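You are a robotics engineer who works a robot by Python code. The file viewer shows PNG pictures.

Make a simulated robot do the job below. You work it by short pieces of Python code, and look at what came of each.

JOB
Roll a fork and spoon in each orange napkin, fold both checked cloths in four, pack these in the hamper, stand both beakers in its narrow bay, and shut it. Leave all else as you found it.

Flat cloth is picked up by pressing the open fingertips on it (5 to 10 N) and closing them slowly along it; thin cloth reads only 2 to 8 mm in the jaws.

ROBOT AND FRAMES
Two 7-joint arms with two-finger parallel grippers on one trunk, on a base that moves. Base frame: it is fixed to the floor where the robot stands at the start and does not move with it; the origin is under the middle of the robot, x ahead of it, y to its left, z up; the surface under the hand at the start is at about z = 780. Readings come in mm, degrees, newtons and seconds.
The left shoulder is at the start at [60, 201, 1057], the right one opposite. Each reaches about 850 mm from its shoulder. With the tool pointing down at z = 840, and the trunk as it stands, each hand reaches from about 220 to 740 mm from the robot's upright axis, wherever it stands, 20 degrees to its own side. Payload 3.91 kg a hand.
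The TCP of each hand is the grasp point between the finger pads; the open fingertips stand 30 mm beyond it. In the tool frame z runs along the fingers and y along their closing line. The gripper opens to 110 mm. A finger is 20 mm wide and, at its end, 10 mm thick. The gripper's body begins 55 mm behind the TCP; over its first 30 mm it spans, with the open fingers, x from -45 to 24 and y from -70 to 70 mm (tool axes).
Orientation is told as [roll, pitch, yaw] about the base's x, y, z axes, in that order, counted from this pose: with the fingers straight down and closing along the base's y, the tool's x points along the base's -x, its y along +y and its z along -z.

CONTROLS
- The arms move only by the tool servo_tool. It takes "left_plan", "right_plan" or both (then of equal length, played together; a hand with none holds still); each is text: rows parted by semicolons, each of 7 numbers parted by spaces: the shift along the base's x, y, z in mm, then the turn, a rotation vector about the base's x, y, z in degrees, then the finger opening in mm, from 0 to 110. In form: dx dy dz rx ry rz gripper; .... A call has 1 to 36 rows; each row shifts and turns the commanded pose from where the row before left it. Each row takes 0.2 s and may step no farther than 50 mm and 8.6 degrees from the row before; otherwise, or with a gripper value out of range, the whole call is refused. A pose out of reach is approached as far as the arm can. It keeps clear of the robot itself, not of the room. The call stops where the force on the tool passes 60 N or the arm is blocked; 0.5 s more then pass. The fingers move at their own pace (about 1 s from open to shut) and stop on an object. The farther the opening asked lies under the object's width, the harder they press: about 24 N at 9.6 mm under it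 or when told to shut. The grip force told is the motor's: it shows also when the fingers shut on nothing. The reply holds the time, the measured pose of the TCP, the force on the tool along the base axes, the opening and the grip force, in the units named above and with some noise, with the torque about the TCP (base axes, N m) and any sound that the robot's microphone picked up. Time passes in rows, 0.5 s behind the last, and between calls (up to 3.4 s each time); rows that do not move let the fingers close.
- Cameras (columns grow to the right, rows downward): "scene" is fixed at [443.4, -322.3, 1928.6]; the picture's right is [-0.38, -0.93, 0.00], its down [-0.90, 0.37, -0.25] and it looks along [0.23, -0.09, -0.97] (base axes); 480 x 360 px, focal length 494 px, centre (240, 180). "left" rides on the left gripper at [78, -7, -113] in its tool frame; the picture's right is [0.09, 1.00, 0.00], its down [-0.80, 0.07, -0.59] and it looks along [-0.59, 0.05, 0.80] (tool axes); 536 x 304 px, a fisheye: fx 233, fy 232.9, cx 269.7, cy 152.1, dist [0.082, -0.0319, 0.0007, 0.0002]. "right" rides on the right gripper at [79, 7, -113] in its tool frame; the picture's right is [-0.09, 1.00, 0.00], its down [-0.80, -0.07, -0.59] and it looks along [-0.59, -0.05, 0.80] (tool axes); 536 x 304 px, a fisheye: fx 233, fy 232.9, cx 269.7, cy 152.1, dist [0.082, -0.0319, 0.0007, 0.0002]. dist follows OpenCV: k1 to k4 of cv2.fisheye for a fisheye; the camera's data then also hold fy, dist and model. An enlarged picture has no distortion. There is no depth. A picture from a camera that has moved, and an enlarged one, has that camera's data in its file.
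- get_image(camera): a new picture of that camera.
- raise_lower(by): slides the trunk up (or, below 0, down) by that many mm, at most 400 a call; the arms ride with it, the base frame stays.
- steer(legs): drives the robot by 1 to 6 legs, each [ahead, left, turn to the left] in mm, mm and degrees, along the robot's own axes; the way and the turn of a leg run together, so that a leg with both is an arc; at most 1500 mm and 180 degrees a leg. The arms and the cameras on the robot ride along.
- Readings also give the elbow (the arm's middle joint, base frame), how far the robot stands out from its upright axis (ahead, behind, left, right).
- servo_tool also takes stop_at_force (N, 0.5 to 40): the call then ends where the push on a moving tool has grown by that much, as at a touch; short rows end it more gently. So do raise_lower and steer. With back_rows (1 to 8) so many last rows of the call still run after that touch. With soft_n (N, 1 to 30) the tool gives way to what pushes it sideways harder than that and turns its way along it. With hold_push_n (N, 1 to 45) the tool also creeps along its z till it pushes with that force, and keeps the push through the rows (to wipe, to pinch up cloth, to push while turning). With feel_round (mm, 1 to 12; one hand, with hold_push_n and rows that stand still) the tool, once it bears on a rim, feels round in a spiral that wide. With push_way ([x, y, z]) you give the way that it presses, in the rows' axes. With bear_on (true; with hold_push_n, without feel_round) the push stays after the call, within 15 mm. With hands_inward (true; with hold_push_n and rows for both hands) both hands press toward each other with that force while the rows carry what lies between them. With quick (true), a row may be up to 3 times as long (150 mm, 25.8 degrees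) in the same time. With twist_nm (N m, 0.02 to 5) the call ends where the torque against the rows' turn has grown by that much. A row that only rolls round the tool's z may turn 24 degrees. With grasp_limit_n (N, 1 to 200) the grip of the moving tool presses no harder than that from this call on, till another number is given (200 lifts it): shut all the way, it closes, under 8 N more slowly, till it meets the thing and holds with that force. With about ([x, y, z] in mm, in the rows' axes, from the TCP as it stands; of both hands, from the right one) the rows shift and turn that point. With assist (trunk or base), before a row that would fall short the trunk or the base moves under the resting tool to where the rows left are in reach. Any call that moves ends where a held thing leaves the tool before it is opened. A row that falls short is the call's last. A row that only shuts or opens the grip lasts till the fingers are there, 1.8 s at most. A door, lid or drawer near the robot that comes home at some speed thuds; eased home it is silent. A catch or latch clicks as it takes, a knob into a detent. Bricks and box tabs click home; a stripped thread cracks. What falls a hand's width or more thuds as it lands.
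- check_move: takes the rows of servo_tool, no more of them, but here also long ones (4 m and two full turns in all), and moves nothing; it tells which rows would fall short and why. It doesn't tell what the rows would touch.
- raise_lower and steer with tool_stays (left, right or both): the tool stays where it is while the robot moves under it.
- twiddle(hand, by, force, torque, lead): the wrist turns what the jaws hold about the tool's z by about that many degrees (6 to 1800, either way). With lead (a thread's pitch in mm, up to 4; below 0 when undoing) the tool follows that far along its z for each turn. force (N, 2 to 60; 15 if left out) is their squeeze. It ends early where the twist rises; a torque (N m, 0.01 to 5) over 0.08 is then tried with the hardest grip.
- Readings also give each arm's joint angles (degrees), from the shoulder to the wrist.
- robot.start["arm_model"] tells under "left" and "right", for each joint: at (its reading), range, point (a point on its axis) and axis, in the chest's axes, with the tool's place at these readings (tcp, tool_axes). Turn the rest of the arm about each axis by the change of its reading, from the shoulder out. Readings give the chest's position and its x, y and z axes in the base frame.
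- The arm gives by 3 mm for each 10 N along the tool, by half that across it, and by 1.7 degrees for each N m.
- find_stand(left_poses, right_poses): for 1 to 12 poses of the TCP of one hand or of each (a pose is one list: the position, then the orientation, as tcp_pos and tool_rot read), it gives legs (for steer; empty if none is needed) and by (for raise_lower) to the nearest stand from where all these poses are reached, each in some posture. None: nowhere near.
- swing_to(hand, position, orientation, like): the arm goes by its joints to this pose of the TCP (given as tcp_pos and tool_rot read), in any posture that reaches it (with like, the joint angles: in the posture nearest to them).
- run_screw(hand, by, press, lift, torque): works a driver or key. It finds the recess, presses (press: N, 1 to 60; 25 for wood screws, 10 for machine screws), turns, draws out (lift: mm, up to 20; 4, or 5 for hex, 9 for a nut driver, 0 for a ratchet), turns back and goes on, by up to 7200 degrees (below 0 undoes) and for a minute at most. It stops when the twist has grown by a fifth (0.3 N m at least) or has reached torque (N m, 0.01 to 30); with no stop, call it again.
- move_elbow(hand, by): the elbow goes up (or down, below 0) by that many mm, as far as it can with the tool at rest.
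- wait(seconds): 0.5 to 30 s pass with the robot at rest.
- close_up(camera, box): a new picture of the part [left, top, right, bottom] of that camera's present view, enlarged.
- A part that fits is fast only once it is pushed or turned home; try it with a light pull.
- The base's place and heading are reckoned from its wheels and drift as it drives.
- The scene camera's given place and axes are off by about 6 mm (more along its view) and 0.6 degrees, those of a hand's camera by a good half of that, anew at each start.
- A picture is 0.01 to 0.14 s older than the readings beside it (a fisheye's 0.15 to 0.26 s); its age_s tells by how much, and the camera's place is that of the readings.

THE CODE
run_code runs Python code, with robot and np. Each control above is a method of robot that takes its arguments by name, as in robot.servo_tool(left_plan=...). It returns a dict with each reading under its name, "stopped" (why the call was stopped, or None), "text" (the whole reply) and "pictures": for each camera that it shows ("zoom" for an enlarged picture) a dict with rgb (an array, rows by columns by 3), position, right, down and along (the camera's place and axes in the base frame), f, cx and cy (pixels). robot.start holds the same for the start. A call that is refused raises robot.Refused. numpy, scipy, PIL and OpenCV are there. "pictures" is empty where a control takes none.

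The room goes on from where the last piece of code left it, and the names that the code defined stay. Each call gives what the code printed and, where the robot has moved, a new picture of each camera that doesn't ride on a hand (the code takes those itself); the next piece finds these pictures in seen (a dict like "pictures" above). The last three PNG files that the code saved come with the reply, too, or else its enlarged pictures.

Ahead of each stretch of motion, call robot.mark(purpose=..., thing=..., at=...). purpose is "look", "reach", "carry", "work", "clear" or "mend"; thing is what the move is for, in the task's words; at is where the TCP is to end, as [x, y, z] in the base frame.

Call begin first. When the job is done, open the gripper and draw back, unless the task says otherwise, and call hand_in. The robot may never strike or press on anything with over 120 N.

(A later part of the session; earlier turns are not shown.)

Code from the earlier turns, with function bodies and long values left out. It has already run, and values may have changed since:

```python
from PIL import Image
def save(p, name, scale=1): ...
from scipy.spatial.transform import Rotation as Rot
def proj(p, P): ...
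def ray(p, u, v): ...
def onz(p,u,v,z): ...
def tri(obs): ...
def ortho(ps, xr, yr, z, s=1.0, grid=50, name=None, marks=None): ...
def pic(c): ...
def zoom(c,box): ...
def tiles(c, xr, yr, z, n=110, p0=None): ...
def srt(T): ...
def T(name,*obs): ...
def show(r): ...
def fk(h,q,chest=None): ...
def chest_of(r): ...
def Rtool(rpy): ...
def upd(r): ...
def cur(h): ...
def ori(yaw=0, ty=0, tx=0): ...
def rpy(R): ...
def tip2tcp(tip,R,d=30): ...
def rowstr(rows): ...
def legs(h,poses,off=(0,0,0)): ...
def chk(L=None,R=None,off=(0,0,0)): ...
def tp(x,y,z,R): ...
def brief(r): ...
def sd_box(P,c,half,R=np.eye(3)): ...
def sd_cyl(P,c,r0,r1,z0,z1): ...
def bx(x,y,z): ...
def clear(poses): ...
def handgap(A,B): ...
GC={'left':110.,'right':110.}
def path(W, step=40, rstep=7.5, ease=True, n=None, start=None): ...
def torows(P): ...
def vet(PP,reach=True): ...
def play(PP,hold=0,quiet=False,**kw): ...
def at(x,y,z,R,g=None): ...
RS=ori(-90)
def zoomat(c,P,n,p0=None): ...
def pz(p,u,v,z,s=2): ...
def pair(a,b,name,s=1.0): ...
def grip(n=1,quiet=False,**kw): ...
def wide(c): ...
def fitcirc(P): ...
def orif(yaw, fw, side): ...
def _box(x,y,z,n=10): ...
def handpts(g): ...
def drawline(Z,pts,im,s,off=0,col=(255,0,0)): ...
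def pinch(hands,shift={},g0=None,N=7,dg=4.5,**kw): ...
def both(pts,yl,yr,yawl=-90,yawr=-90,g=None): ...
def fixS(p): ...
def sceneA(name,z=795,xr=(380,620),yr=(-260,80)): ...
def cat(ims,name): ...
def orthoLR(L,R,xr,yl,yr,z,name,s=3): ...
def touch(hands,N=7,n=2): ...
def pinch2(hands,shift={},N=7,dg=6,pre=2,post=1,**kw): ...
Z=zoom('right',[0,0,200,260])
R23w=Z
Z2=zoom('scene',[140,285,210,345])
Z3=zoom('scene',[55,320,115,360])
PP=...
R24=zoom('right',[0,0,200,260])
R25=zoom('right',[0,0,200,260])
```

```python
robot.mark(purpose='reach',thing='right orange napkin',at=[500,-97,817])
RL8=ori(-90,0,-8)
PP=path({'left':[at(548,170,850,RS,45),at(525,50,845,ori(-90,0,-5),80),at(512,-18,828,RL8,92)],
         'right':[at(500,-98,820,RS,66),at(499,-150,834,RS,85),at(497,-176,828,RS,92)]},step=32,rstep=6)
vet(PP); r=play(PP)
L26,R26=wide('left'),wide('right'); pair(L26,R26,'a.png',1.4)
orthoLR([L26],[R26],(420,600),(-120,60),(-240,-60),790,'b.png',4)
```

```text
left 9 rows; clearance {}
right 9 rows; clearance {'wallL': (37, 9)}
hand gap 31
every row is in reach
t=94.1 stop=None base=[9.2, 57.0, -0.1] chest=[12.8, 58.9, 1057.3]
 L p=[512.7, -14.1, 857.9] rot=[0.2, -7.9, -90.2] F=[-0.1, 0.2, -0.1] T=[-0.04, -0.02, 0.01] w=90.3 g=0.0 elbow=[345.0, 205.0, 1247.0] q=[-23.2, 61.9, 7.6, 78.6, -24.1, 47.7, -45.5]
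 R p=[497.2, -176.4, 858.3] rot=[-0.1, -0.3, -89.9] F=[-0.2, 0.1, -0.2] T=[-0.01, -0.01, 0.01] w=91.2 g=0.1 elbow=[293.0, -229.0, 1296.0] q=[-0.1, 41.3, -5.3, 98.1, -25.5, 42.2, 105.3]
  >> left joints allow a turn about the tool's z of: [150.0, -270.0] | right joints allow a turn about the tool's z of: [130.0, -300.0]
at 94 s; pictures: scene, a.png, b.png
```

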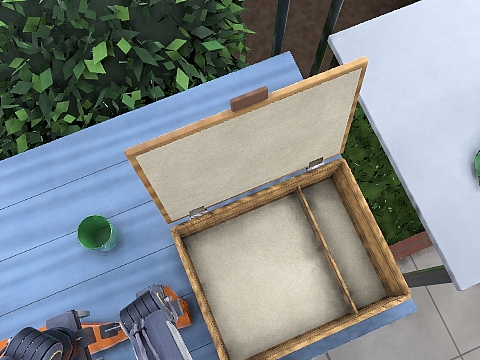

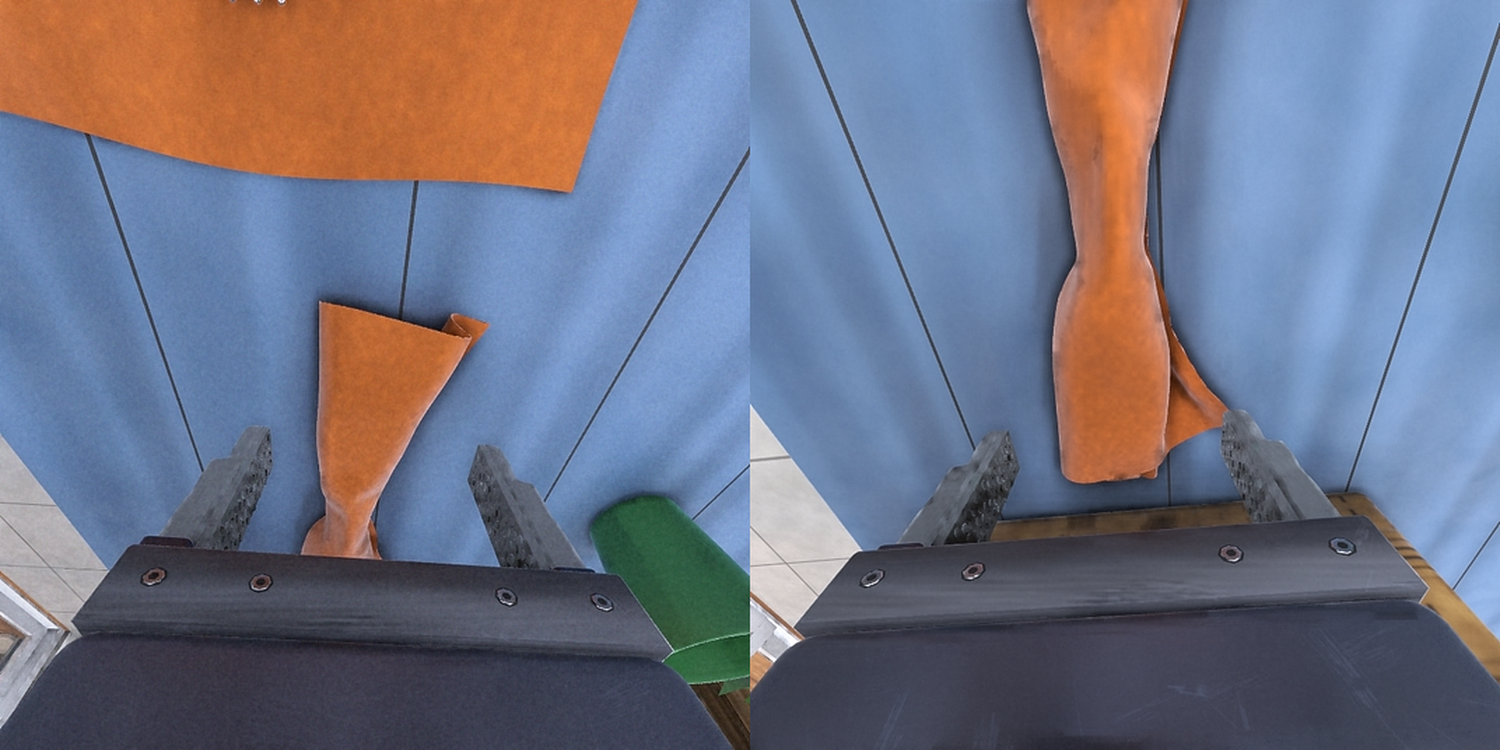

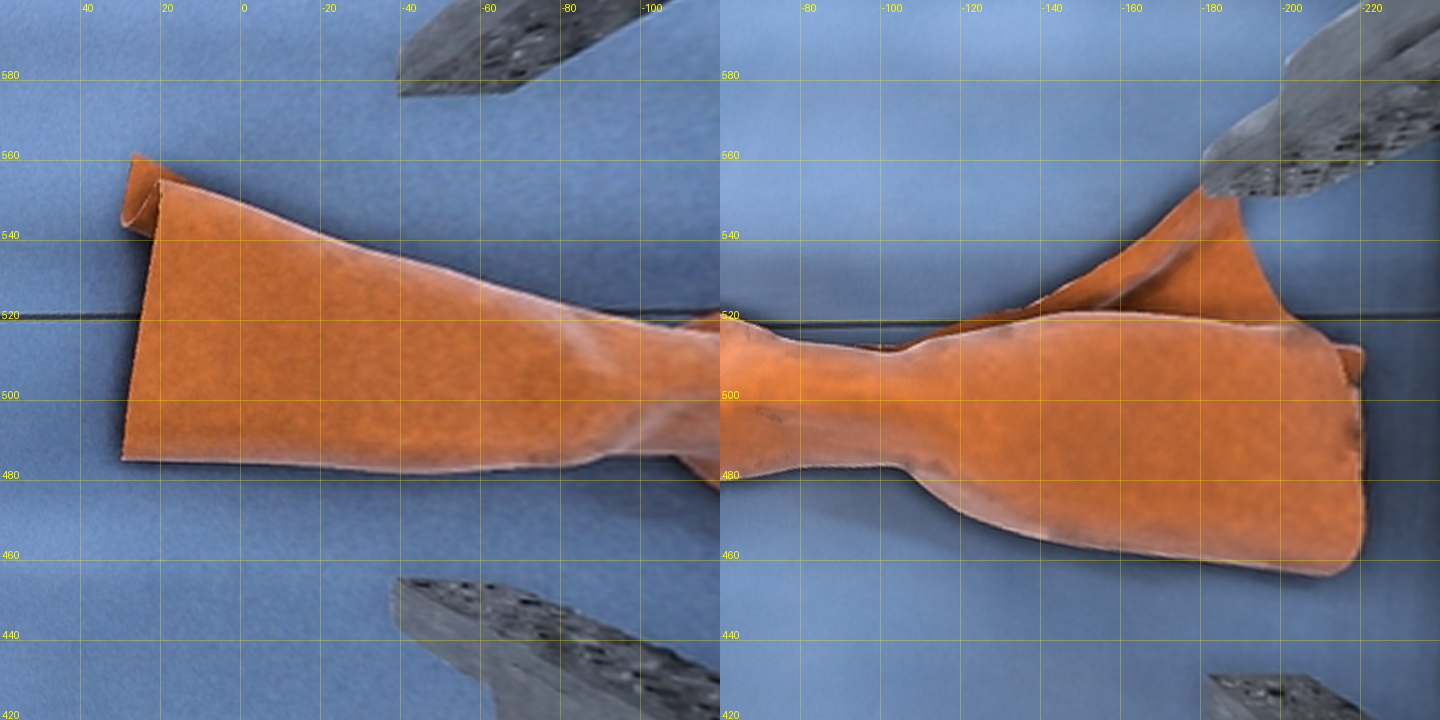

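```python
r=play(path({'left':[at(510,-18,787,RL8,84)],'right':[at(493,-178,786,RS,88)]},step=22),quiet=True)
r=upd(robot.servo_tool(left_plan='0 0 0 0 0 0 60; -2 0 0 0 0 0 38; 0 0 0 0 0 0 38',right_plan='0 0 0 0 0 0 58; -1 0 0 0 0 0 28; 0 0 0 0 0 0 28')); GC.update(left=38,right=28); brief(r)
L27,R27=wide('left'),wide('right'); pair(L27,R27,'a.png',1.4)
```

```text
t=101.4 stop=None base=[9.2, 57.0, -0.1] chest=[12.6, 58.9, 1057.3]
 L p=[508.1, -13.3, 816.5] rot=[0.0, -7.8, -89.7] F=[0.1, 0.4, -0.2] T=[-0.01, -0.09, 0.01] w=39.6 g=3.0 elbow=[356.0, 195.0, 1227.0] q=[-22.7, 66.2, 6.2, 79.2, -25.1, 42.9, -44.5]
 R p=[491.8, -177.6, 816.9] rot=[0.1, 0.3, -89.9] F=[-0.7, -0.4, 2.6] T=[0.01, -0.03, 0.08] w=30.6 g=4.8 elbow=[313.0, -228.0, 1276.0] q=[1.3, 46.1, -6.7, 99.1, -26.1, 35.7, 105.3]
  >> left joints allow a turn about the tool's z of: [150.0, -270.0] | right joints allow a turn about the tool's z of: [130.0, -310.0]
at 101 s; pictures: scene, a.png
```

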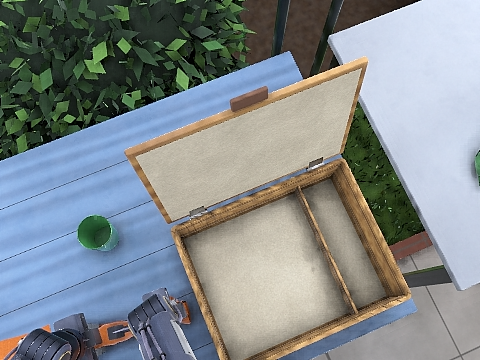

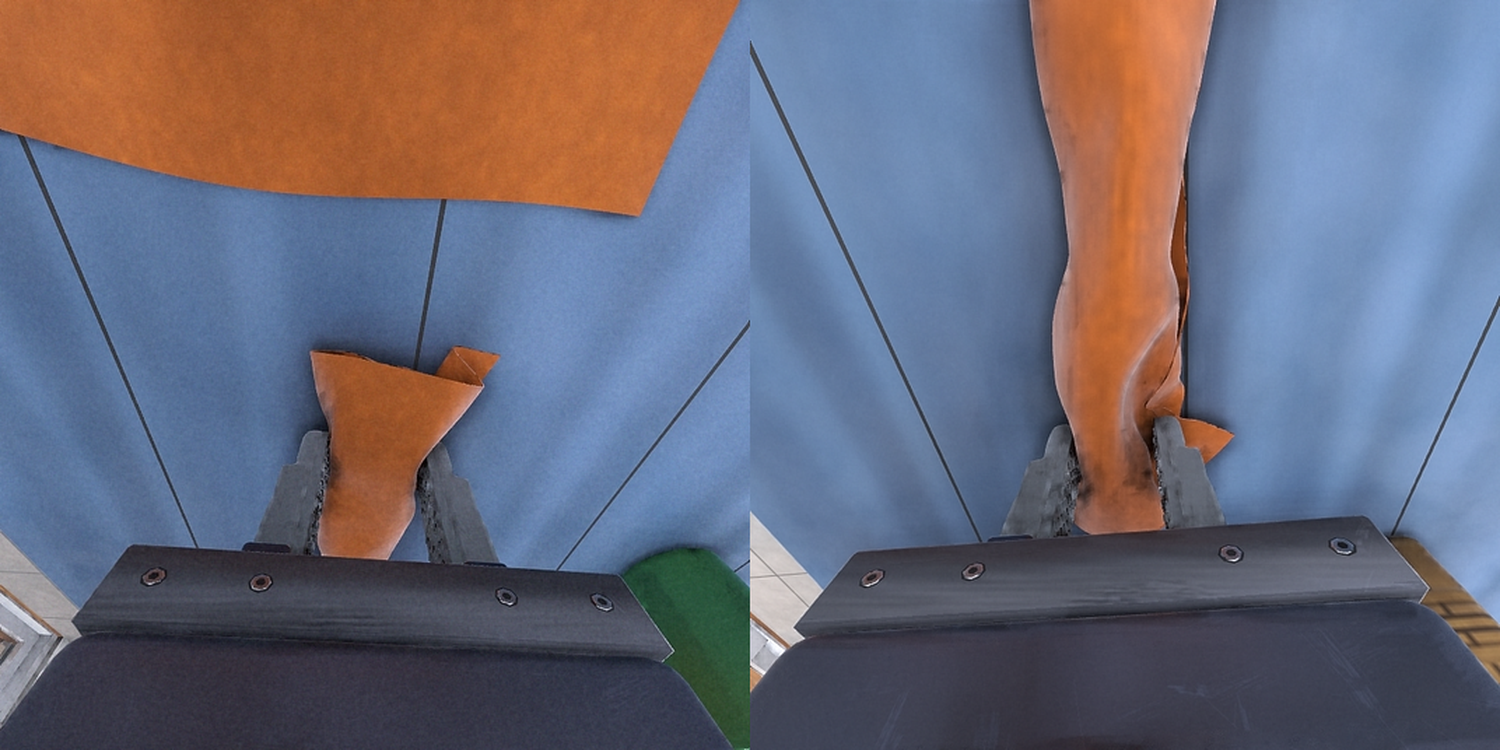

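```python
robot.mark(purpose='work',thing='right orange napkin',at=[500,-97,818])
r=grip(1,left=34,right=24)
def two(pts,base):
    W={}
    for h,(x,y,z,tx) in base.items():
        W[h]=[at(x+p[0],y,z+p[1],Rot.from_euler('y',-p[2],degrees=True).as_matrix()@ori(-90,0,tx)) for p in pts]
    return W
BA={'left':(508,-17.5,787,-8),'right':(492,-177.6,786.9,0)}
PP=path(two([(-6,18,-12),(-25,38,-42)],BA),step=14,rstep=6.5); vet(PP)
r=play(PP)
L28,R28=wide('left'),wide('right'); pair(L28,R28,'a.png',1.4)
sceneA('c.png',z=825)
```

```text
t=102.2 stop=None base=[9.2, 57.0, -0.1] chest=[12.6, 59.0, 1057.3]
 L p=[508.3, -13.2, 816.6] rot=[0.0, -7.6, -89.6] F=[-0.3, 0.9, 0.1] T=[-0.01, -0.11, 0.03] w=38.4 g=9.8 elbow=[356.0, 195.0, 1227.0] q=[-22.8, 66.2, 6.1, 79.1, -25.1, 43.0, -44.4]
 R p=[491.3, -177.7, 816.7] rot=[0.5, 0.2, -89.7] F=[-0.6, -0.9, 2.5] T=[-0.01, -0.02, 0.05] w=26.7 g=7.2 elbow=[312.0, -227.0, 1277.0] q=[1.0, 45.9, -7.0, 99.5, -26.4, 35.0, 105.6]
  >> left joints allow a turn about the tool's z of: [150.0, -270.0] | right joints allow a turn about the tool's z of: [130.0, -310.0]
left 8 rows; clearance {}
right 8 rows; clearance {'wallL': (34, 0), 'lid': (30, 8)}
hand gap 32
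every row is in reach
t=103.6 stop=stopped in row 4 (left hand): the held thing left the tool; the commanded pose is now the measured one base=[9.2, 57.0, -0.1] chest=[13.0, 58.9, 1057.9]
 L p=[506.8, -13.6, 837.8] rot=[-16.6, -8.0, -87.8] F=[-0.1, 0.2, -0.4] T=[-0.04, 0.0, 0.03] w=34.5 g=0.0 elbow=[375.0, 208.0, 1195.0] q=[-17.5, 70.9, 12.8, 64.8, -17.1, 65.7, -52.2]
 R p=[492.3, -177.1, 837.2] rot=[-17.0, -0.1, -90.3] F=[0.0, 0.0, -0.8] T=[-0.02, 0.0, 0.01] w=26.4 g=5.7 elbow=[332.0, -229.0, 1253.0] q=[3.2, 51.1, -2.3, 84.5, -21.5, 62.3, 101.4]
  >> left joints allow a turn about the tool's z of: [140.0, -260.0] | right joints allow a turn about the tool's z of: [120.0, -300.0] | stopped in row 4 (left hand): the held thing left the tool; the commanded pose is now the measured one
at 104 s; pictures: scene, a.png, c.png
```

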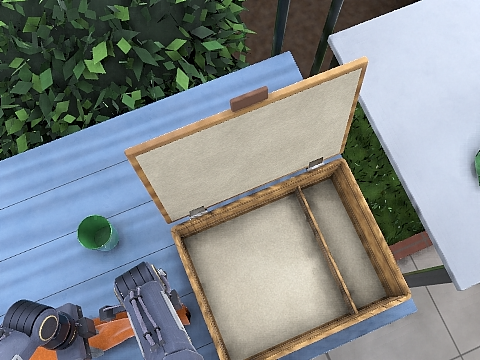

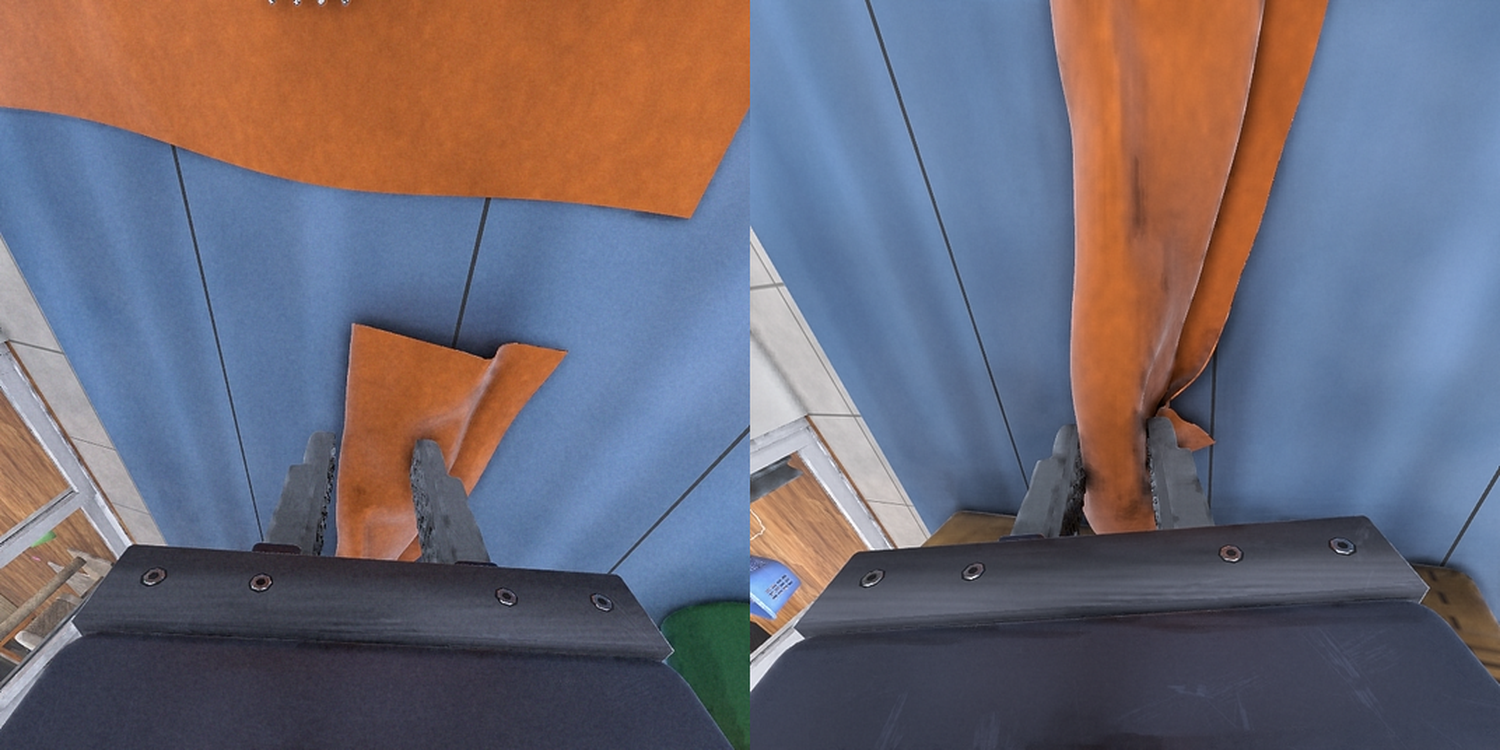

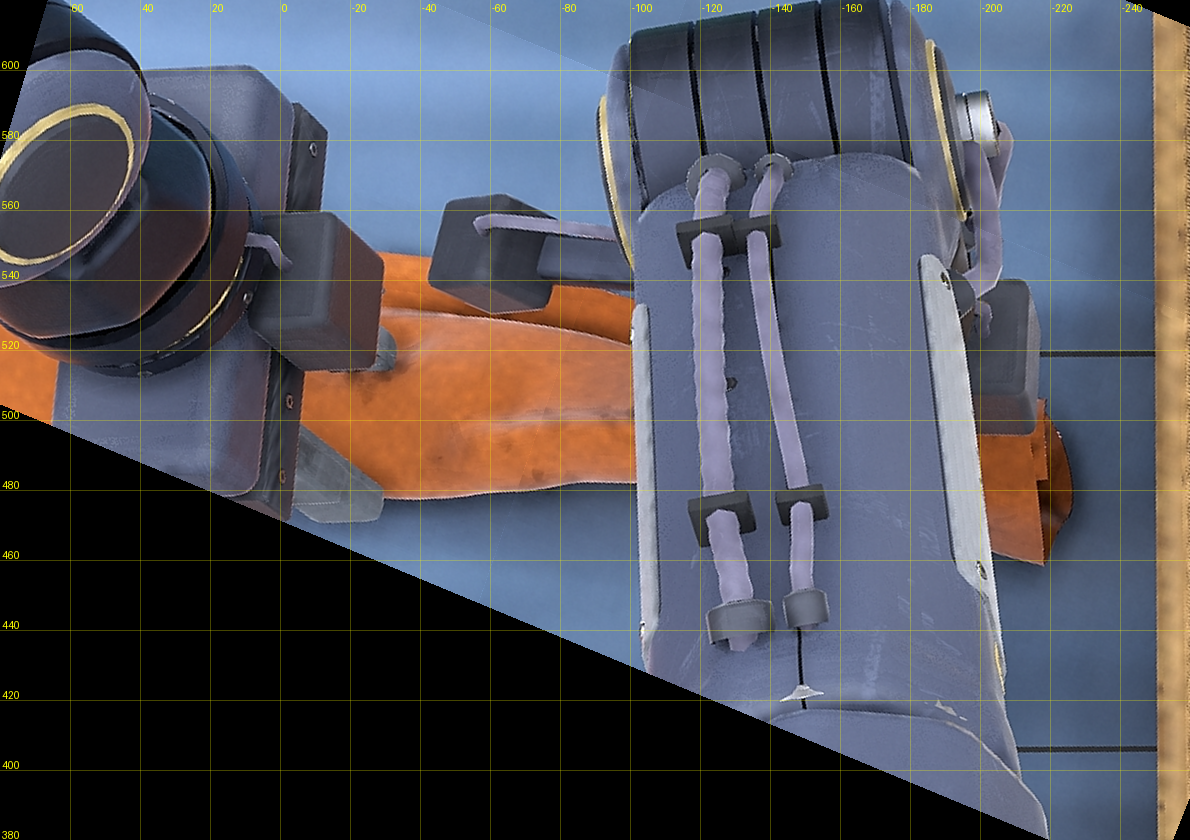

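```python
robot.mark(purpose='mend',thing='right orange napkin',at=[497,-177,818])
GC['left']=34.5
PP=path({'left':[at(503,-5,830,ori(-90,-8,-4),40),at(510,30,850,RS,40)],'right':[at(487,-177.5,795,ori(-90,-10)),at(497,-177.5,787.5,RS)]},step=22,rstep=6); vet(PP)
r=play(PP)
r=grip(1,right=70)
robot.mark(purpose='reach',thing='fork and spoon on the left napkin',at=[476,200,816])
PP=path({'left':[at(495,130,860,RS,50),at(480,195,845,RS,56),at(476,200,830,RS,56)],'right':[at(497,-176,830,RS,70),at(480,-110,868,RS,45),at(470,-60,880,RS,30)]},step=35,rstep=6); vet(PP)
r=play(PP)
L29,R29=wide('left'),wide('right'); pair(L29,R29,'a.png',1.4)
orthoLR([L29],[R29],(400,620),(60,340),(-200,60),787,'b.png',2.8)
```

```text
left 5 rows; clearance {}
right 5 rows; clearance {'wallL': (34, 3)}
hand gap 31
every row is in reach
t=105.0 stop=None base=[9.2, 57.0, -0.1] chest=[12.7, 59.0, 1057.9]
 L p=[510.5, 30.5, 880.3] rot=[-0.2, 0.2, -89.9] F=[-0.4, 0.0, 0.0] T=[-0.02, -0.08, 0.01] w=39.3 g=0.0 elbow=[331.0, 212.0, 1268.0] q=[-24.3, 57.7, 4.8, 80.7, -27.2, 54.6, -44.2]
 R p=[496.5, -177.1, 818.2] rot=[0.0, -0.2, -90.0] F=[-0.6, -0.3, 1.5] T=[0.06, 0.0, 0.04] w=26.4 g=6.8 elbow=[315.0, -228.0, 1275.0] q=[1.5, 46.5, -5.9, 98.0, -27.3, 36.8, 106.6]
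  >> left joints allow a turn about the tool's z of: [150.0, -270.0] | right joints allow a turn about the tool's z of: [130.0, -300.0]
t=106.2 stop=None base=[9.2, 57.0, -0.1] chest=[12.8, 58.9, 1057.9]
 L p=[510.4, 30.1, 880.4] rot=[-0.2, 0.2, -89.9] F=[-0.5, 0.0, -0.2] T=[-0.01, -0.09, 0.02] w=39.3 g=0.1 elbow=[331.0, 212.0, 1268.0] q=[-24.3, 57.7, 4.8, 80.6, -27.2, 54.7, -44.2]
 R p=[496.8, -176.7, 817.4] rot=[-0.2, -0.1, -90.0] F=[0.0, -0.4, -0.1] T=[0.05, 0.01, 0.01] w=69.9 g=0.2 elbow=[315.0, -228.0, 1274.0] q=[1.6, 46.7, -5.8, 97.8, -27.1, 36.9, 106.4]
  >> right joints allow a turn about the tool's z of: [130.0, -300.0]
left 8 rows; clearance {}
right 8 rows; clearance {'wallL': (35, 0)}
hand gap 62
every row is in reach
t=108.9 stop=None base=[9.2, 57.0, -0.1] chest=[12.5, 59.7, 1057.8]
 L p=[475.3, 199.9, 859.9] rot=[0.3, -0.2, -90.0] F=[0.2, 0.1, -0.3] T=[-0.03, 0.02, 0.02] w=56.4 g=0.1 elbow=[300.0, 316.0, 1300.0] q=[-7.6, 43.3, 1.1, 102.8, -32.0, 41.1, -55.9]
 R p=[470.6, -61.1, 909.3] rot=[0.3, 0.0, -89.9] F=[-0.1, -0.3, -0.2] T=[0.05, -0.01, 0.01] w=30.0 g=0.1 elbow=[271.0, -180.0, 1327.0] q=[-15.8, 38.2, -2.9, 102.0, -24.6, 46.9, 121.3]
  >> left joints allow a turn about the tool's z of: [140.0, -300.0] | right joints allow a turn about the tool's z of: [120.0, -320.0]
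at 109 s; pictures: scene, a.png, b.png
```

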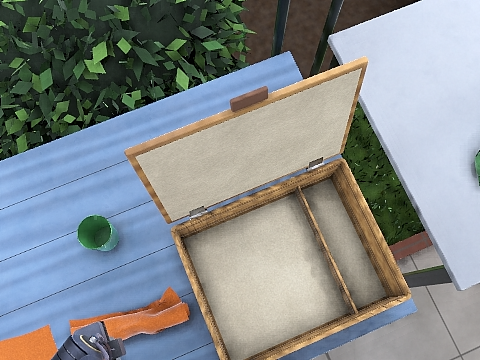

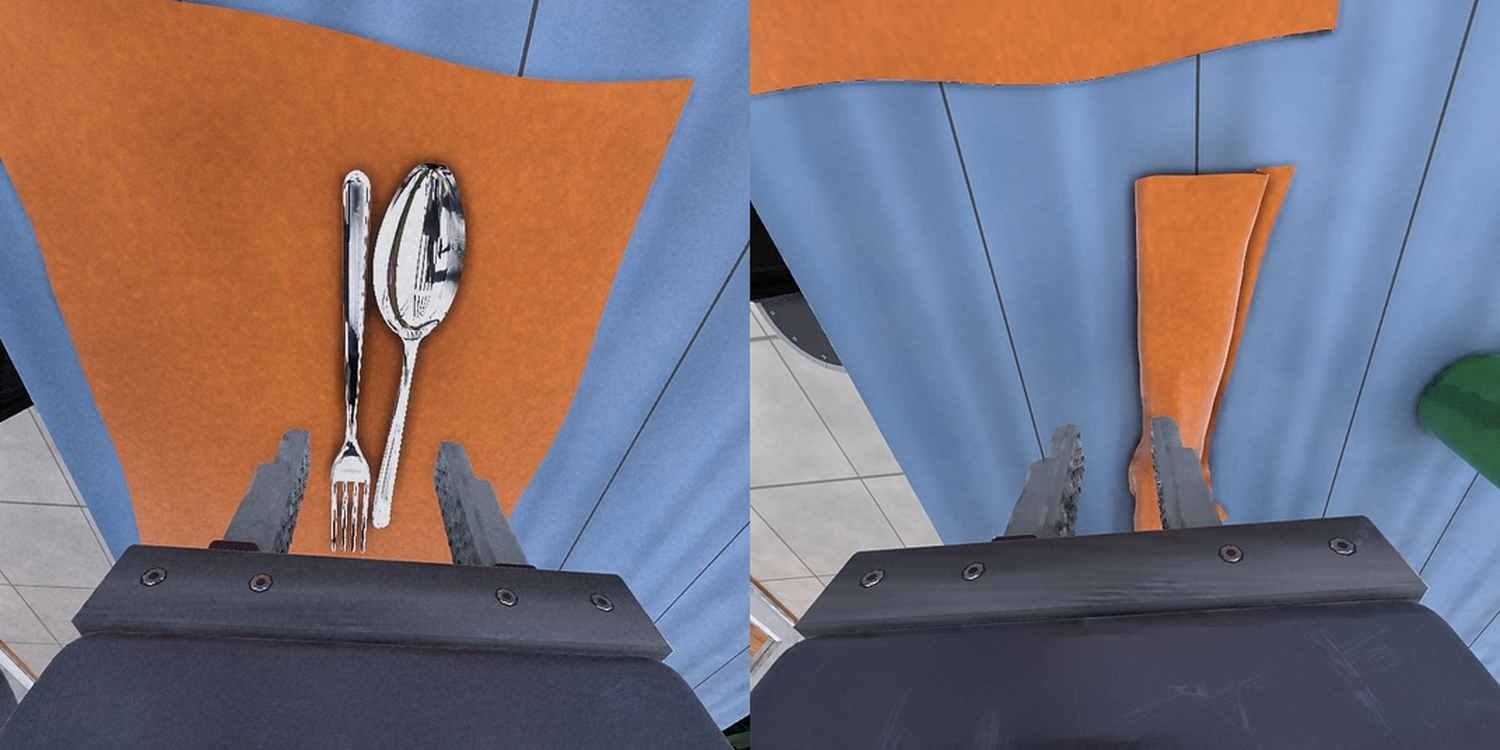

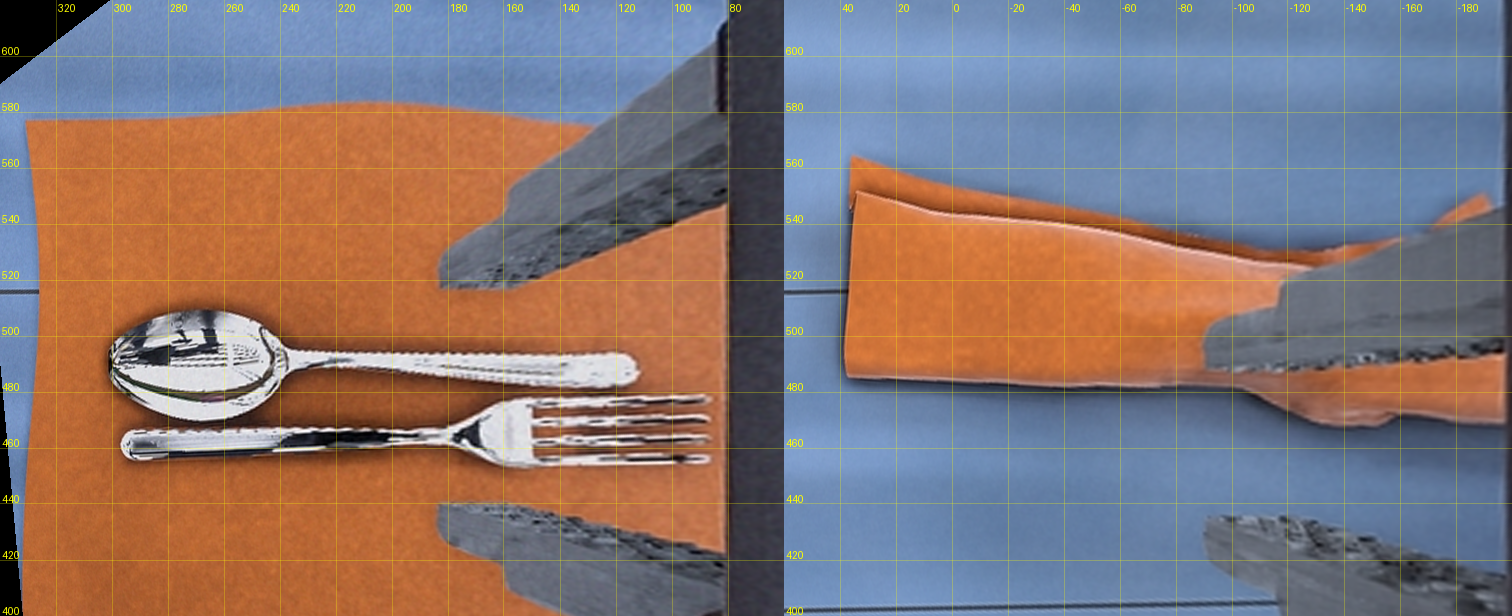

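```python
robot.mark(purpose='reach',thing='fork',at=[462,203,816])
r=play(path({'left':[at(464,203,812,RS,20),at(462.5,203,786.5,RS,18)]},step=18),quiet=True)
r=grip(2,left=0)
robot.mark(purpose='carry',thing='fork',at=[486,205,829])
r=play(path({'left':[at(464,203,806,RS),at(484,204,810,ori(-91)),at(486,205,803,ori(-91.5))]},step=12),quiet=False)
L30=wide('left'); save(L30,'a.png',1.6)
ortho([L30],(420,600),(80,340),795,4,grid=20,name='b.png')
```

```text
t=111.1 stop=None base=[9.2, 57.0, -0.1] chest=[12.5, 59.6, 1057.8]
 L p=[463.0, 202.4, 816.4] rot=[-0.4, 0.0, -89.9] F=[-0.6, 0.0, 1.3] T=[-0.07, -0.12, 0.04] w=6.3 g=23.9 elbow=[321.0, 308.0, 1280.0] q=[-7.3, 48.3, -1.5, 104.7, -34.6, 34.5, -53.5]
 R p=[470.7, -61.2, 909.3] rot=[0.3, 0.0, -89.9] F=[-0.2, -0.2, -0.3] T=[0.03, -0.03, 0.01] w=30.0 g=0.0 elbow=[271.0, -180.0, 1327.0] q=[-15.8, 38.2, -3.0, 102.0, -24.6, 46.9, 121.2]
  >> left joints allow a turn about the tool's z of: [140.0, -300.0]
t=112.4 stop=None base=[9.2, 57.0, -0.1] chest=[12.7, 59.7, 1057.8]
 L p=[485.7, 205.6, 832.9] rot=[0.1, 0.1, -91.7] F=[-0.5, -0.1, -0.6] T=[0.02, -0.07, 0.02] w=6.3 g=23.4 elbow=[319.0, 315.0, 1281.0] q=[-5.9, 47.6, 0.5, 100.4, -33.7, 39.0, -57.6]
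 R p=[470.8, -61.1, 909.3] rot=[0.3, 0.0, -89.9] F=[-0.2, -0.3, -0.3] T=[0.05, -0.03, 0.01] w=30.0 g=0.0 elbow=[271.0, -180.0, 1327.0] q=[-15.8, 38.2, -3.0, 102.1, -24.7, 46.9, 121.3]
  >> left joints allow a turn about the tool's z of: [130.0, -300.0]
at 112 s; pictures: scene, a.png, b.png
```

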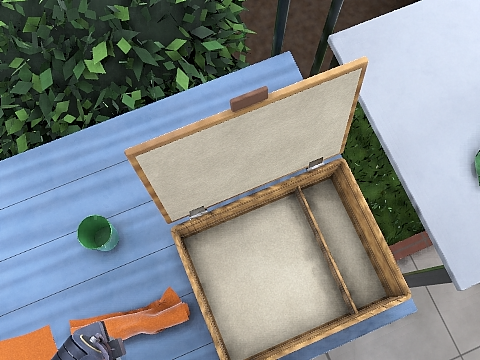

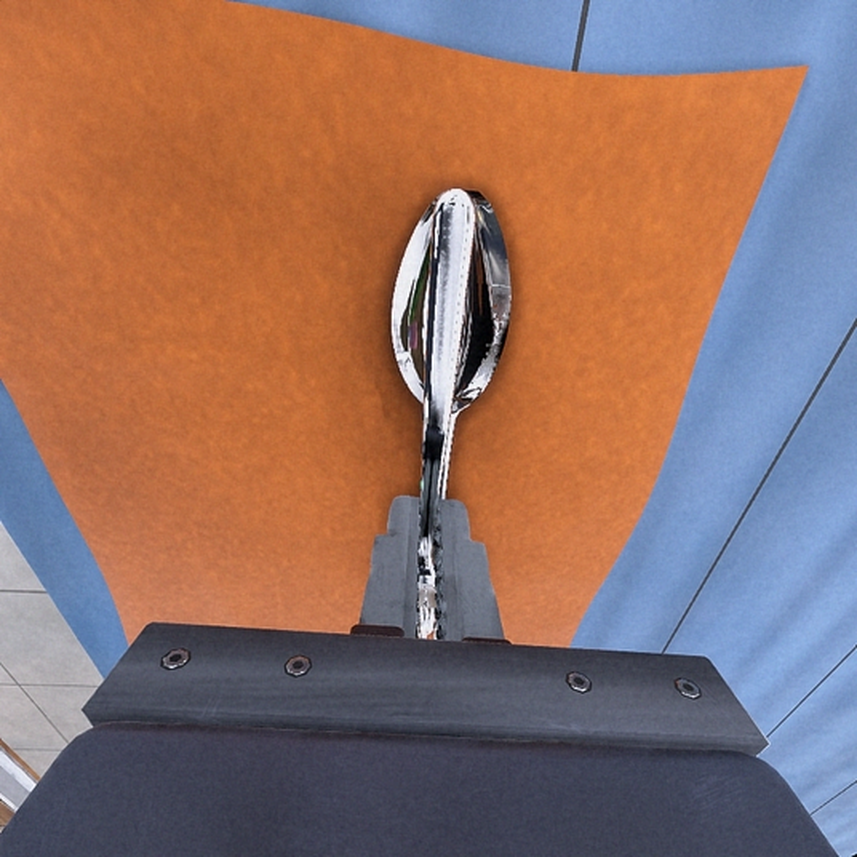

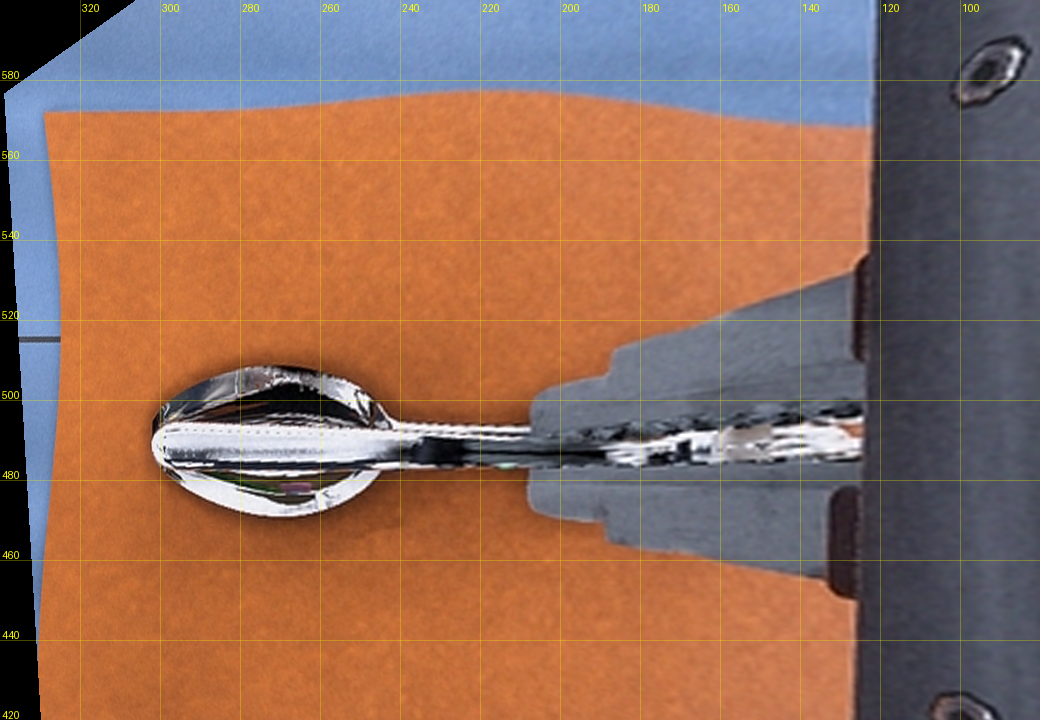

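```python
r=upd(robot.servo_tool(left_plan='0 -1 -2 0 0 0 0; 0 -1 -2 0 0 0 0; 0 0 -2 0 0 0 0; 0 0 -1.5 0 0 0 0',stop_at_force=1.5)); brief(r)
robot.mark(purpose='clear',thing='fork',at=[486,205,860])
r=grip(1,left=16)
L31=wide('left')
robot.mark(purpose='reach',thing='left orange napkin',at=[560,203,811])
PP=path({'left':[at(487,205,830,ori(-91),18),at(530,265,835,RS,29),at(561,290,803,RS,29)],'right':[at(480,-40,878,RS,29),at(530,70,845,RS,29),at(559,118,803,RS,29)]},step=35); vet(PP)
r=play(PP)
L32,R32=wide('left'),wide('right'); cat([Image.fromarray(p['rgb']) for p in (L31,L32,R32)],'a.png')
orthoLR([L32],[R32],(420,620),(160,350),(50,240),781,'b.png',3.5)
```

```text
t=113.7 stop=stopped in row 4 (left hand): the force on the tool changed by as much as was asked; the commanded pose now lies on the row's line, as far along as the tool got base=[9.2, 57.0, -0.1] chest=[12.6, 59.7, 1057.8]
 L p=[485.2, 203.6, 829.2] rot=[0.2, 0.1, -91.6] F=[-0.4, 0.4, -1.0] T=[-0.06, -0.07, 0.01] w=6.3 g=24.3 elbow=[321.0, 313.0, 1279.0] q=[-6.1, 48.1, 0.3, 100.4, -33.9, 38.5, -57.1]
 R p=[470.7, -61.1, 909.3] rot=[0.3, 0.0, -89.9] F=[-0.3, -0.2, -0.2] T=[0.04, -0.03, 0.01] w=30.0 g=0.1 elbow=[271.0, -180.0, 1327.0] q=[-15.8, 38.2, -3.0, 102.0, -24.6, 46.9, 121.2]
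  >> left joints allow a turn about the tool's z of: [130.0, -300.0] | stopped in row 4 (left hand): the force on the tool changed by as much as was asked; the commanded pose now lies on the row's line, as far along as the tool got
t=114.4 stop=None base=[9.2, 57.0, -0.1] chest=[12.6, 59.7, 1057.8]
 L p=[485.6, 203.3, 829.7] rot=[0.1, 0.1, -91.6] F=[-0.6, 0.7, -0.6] T=[-0.11, -0.1, 0.01] w=16.5 g=0.0 elbow=[321.0, 313.0, 1279.0] q=[-6.1, 48.2, 0.4, 100.3, -33.8, 38.7, -57.2]
 R p=[470.7, -61.1, 909.3] rot=[0.3, 0.0, -89.9] F=[-0.3, -0.3, -0.2] T=[0.05, -0.03, 0.01] w=30.0 g=0.0 elbow=[271.0, -180.0, 1327.0] q=[-15.8, 38.2, -3.0, 102.0, -24.6, 46.9, 121.2]
  >> left joints allow a turn about the tool's z of: [130.0, -300.0]
left 8 rows; clearance {}
right 8 rows; clearance {}
hand gap 28
every row is in reach
t=117.2 stop=None base=[9.2, 57.0, -0.1] chest=[13.1, 60.5, 1058.2]
 L p=[561.1, 289.8, 832.5] rot=[0.3, -0.2, -90.2] F=[-0.8, 0.1, -0.1] T=[-0.02, -0.13, 0.01] w=29.4 g=0.0 elbow=[334.0, 358.0, 1247.0] q=[5.9, 51.5, 3.0, 82.8, -30.5, 47.9, -73.1]
 R p=[558.5, 118.6, 832.6] rot=[0.1, -0.1, -90.0] F=[-0.1, -0.4, -0.3] T=[0.05, 0.0, 0.01] w=30.0 g=0.1 elbow=[356.0, -48.0, 1212.0] q=[-26.3, 70.6, -0.2, 64.2, -21.7, 56.1, 129.9]
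  >> left joints allow a turn about the tool's z of: [110.0, -300.0] | right joints allow a turn about the tool's z of: [80.0, -320.0]
at 117 s; pictures: scene, a.png, b.png
```

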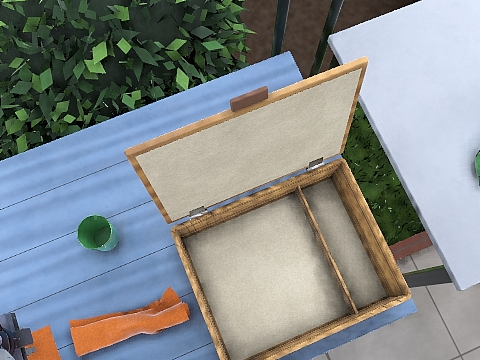

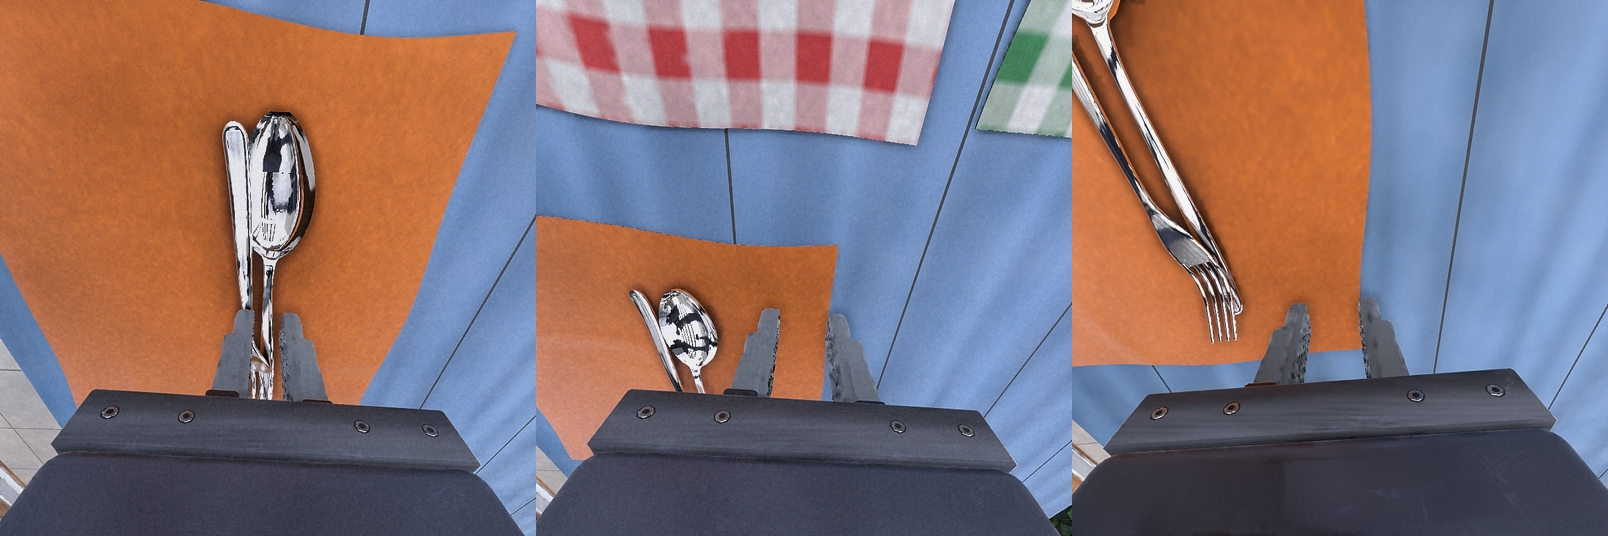

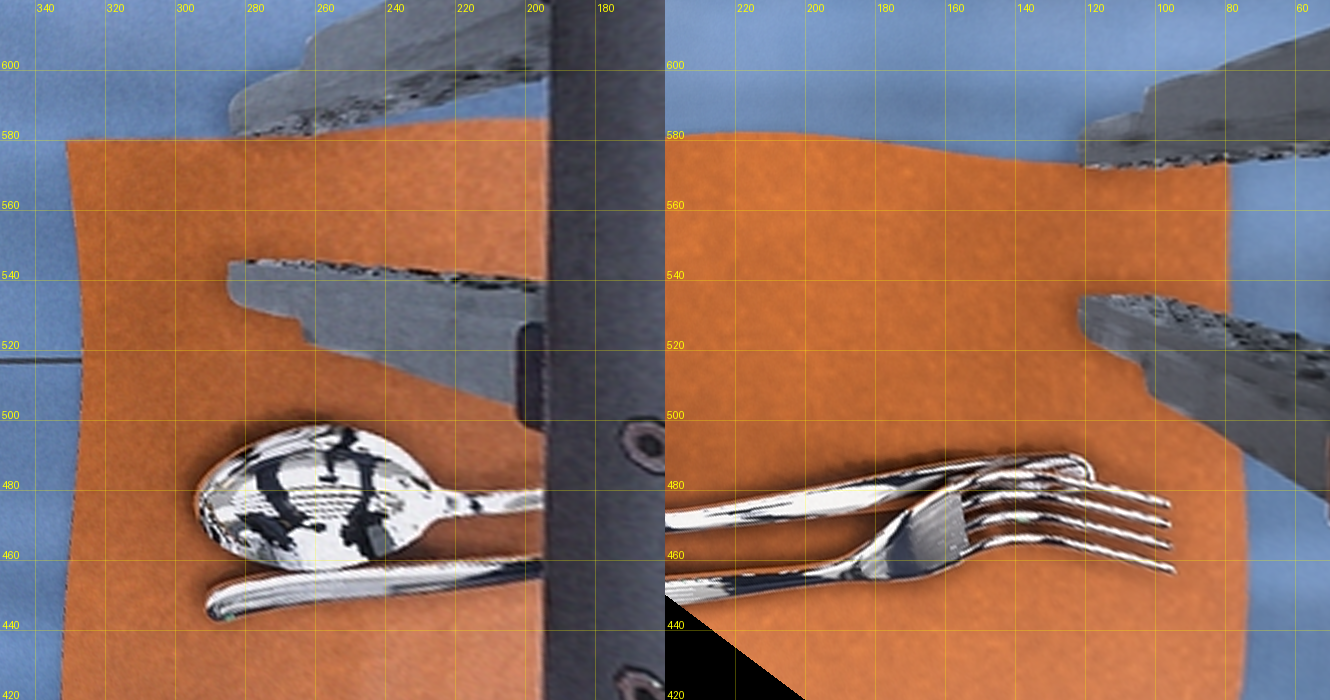

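```python
r=play(path({'left':[at(561,290,782.3,RS,29)],'right':[at(557.5,118,782.3,RS,29)]},step=14),quiet=True)
r=pinch2(['left','right'],{'left':(-11,0,0),'right':(-11,0,0)})
L33,R33=zoom('left',[150,0,390,200]),zoom('right',[150,0,390,200]); pair(L33,R33,'a.png',1.4)
PP=path(both([(543,803,2),(520,823,8),(490,820,16),(464,806,22)],290,118),step=14,rstep=5); vet(PP)
```

```text
t=124.9 stop=None base=[9.2, 57.0, -0.1] chest=[12.2, 60.3, 1058.3]
 L p=[551.1, 289.5, 811.3] rot=[0.0, 0.0, -89.9] F=[0.1, 0.1, 8.4] T=[-0.08, -0.08, 0.02] w=1.8 g=17.7 elbow=[340.0, 357.0, 1239.0] q=[6.1, 53.2, 1.9, 84.5, -31.4, 44.8, -71.8]
 R p=[547.4, 118.0, 811.4] rot=[0.1, 0.1, -90.0] F=[0.2, 1.0, 4.9] T=[0.04, -0.05, 0.0] w=2.1 g=3.7 elbow=[357.0, -45.0, 1207.0] q=[-26.4, 71.7, -1.1, 66.9, -21.5, 52.2, 130.7]
  >> left joints allow a turn about the tool's z of: [120.0, -300.0] | right joints allow a turn about the tool's z of: [80.0, -320.0]
left 10 rows; clearance {}
right 10 rows; clearance {}
hand gap 28
every row is in reach
at 125 s; pictures: scene, a.png
```

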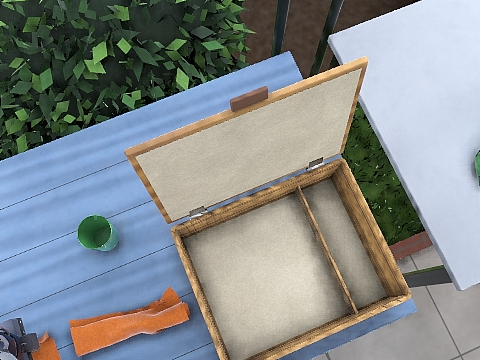

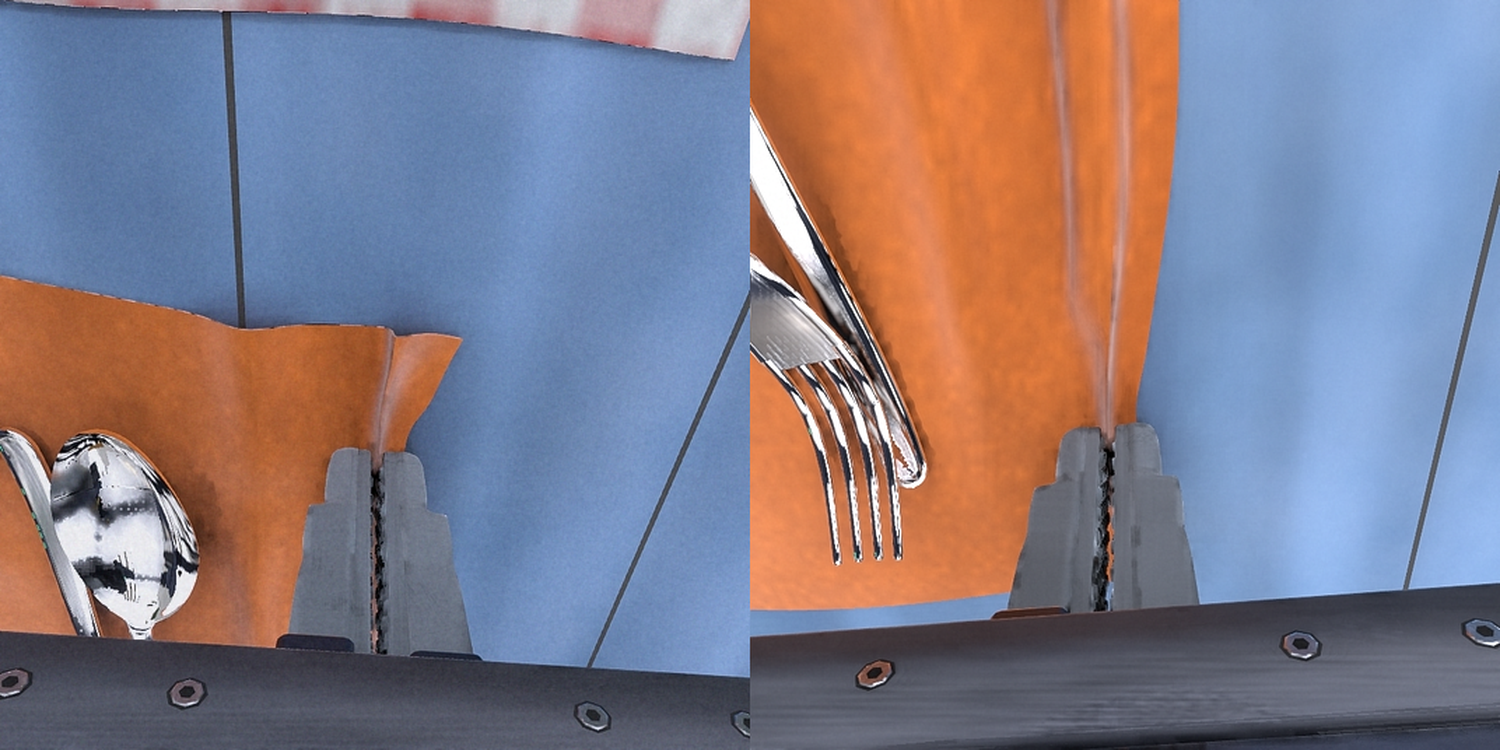

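```python
robot.mark(purpose='work',thing='left orange napkin',at=[453,203,836])
PP=path(both([(543,803,2),(520,823,8),(490,821,16),(464,809,22)],290,118),step=14,rstep=5)
r=play(PP)
L34,R34=zoom('left',[130,0,410,200]),zoom('right',[130,0,410,200]); pair(L34,R34,'a.png',1.4)
robot.mark(purpose='clear',thing='left orange napkin',at=[430,203,855])
r=upd(robot.servo_tool(left_plan='0 0 1 0 0 0 14; -1 0 1 0 0 0 18',right_plan='0 0 1 0 0 0 14; -1 0 1 0 0 0 18')); GC.update(left=18,right=18)
robot.mark(purpose='reach',thing='left orange napkin',at=[348,203,811])
PP=path(both([(448,828,20,20),(400,836,10,26),(349,806,0,29)],290,118),step=28,rstep=6); vet(PP)
r=play(PP)
L35,R35=wide('left'),wide('right'); pair(L35,R35,'b.png',1.4)
orthoLR([L35],[R35],(290,540),(160,350),(50,240),781,'c.png',3.3)
```

```text
t=127.4 stop=None base=[9.2, 57.0, -0.1] chest=[12.2, 60.5, 1057.6]
 L p=[451.6, 290.0, 833.4] rot=[21.8, 0.2, -90.0] F=[-0.6, -0.4, -0.2] T=[-0.03, -0.07, 0.01] w=1.8 g=17.1 elbow=[282.0, 262.0, 1322.0] q=[-22.9, 42.7, -36.1, 124.0, -48.3, -6.5, -45.1]
 R p=[452.4, 117.7, 834.6] rot=[21.8, -0.2, -90.0] F=[-0.2, 0.4, -0.1] T=[0.03, -0.03, 0.02] w=2.1 g=3.3 elbow=[229.0, 43.0, 1292.0] q=[-57.9, 62.4, -26.2, 103.9, -24.3, 15.6, 154.9]
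  >> left joints allow a turn about the tool's z of: [100.0, -360.0] | right joints allow a turn about the tool's z of: [90.0, -360.0]
left 6 rows; clearance {}
right 6 rows; clearance {}
hand gap 28
every row is in reach
t=130.1 stop=None base=[9.2, 57.0, -0.1] chest=[12.0, 60.7, 1058.2]
 L p=[348.2, 290.6, 835.7] rot=[-0.1, 0.1, -89.9] F=[-0.3, 0.5, -0.1] T=[-0.08, -0.07, 0.01] w=27.9 g=0.1 elbow=[248.0, 353.0, 1331.0] q=[-2.1, 31.7, -10.2, 129.5, -42.2, 22.2, -56.7]
 R p=[348.4, 118.6, 835.6] rot=[0.0, -0.2, -89.8] F=[-0.1, 0.4, -0.1] T=[-0.05, -0.02, 0.01] w=29.1 g=0.0 elbow=[249.0, -6.0, 1311.0] q=[-50.1, 55.8, -11.5, 108.5, -10.6, 30.5, 142.0]
  >> left joints allow a turn about the tool's z of: [140.0, -290.0] | right joints allow a turn about the tool's z of: [90.0, -360.0]
at 130 s; pictures: scene, a.png, b.png, c.png
```

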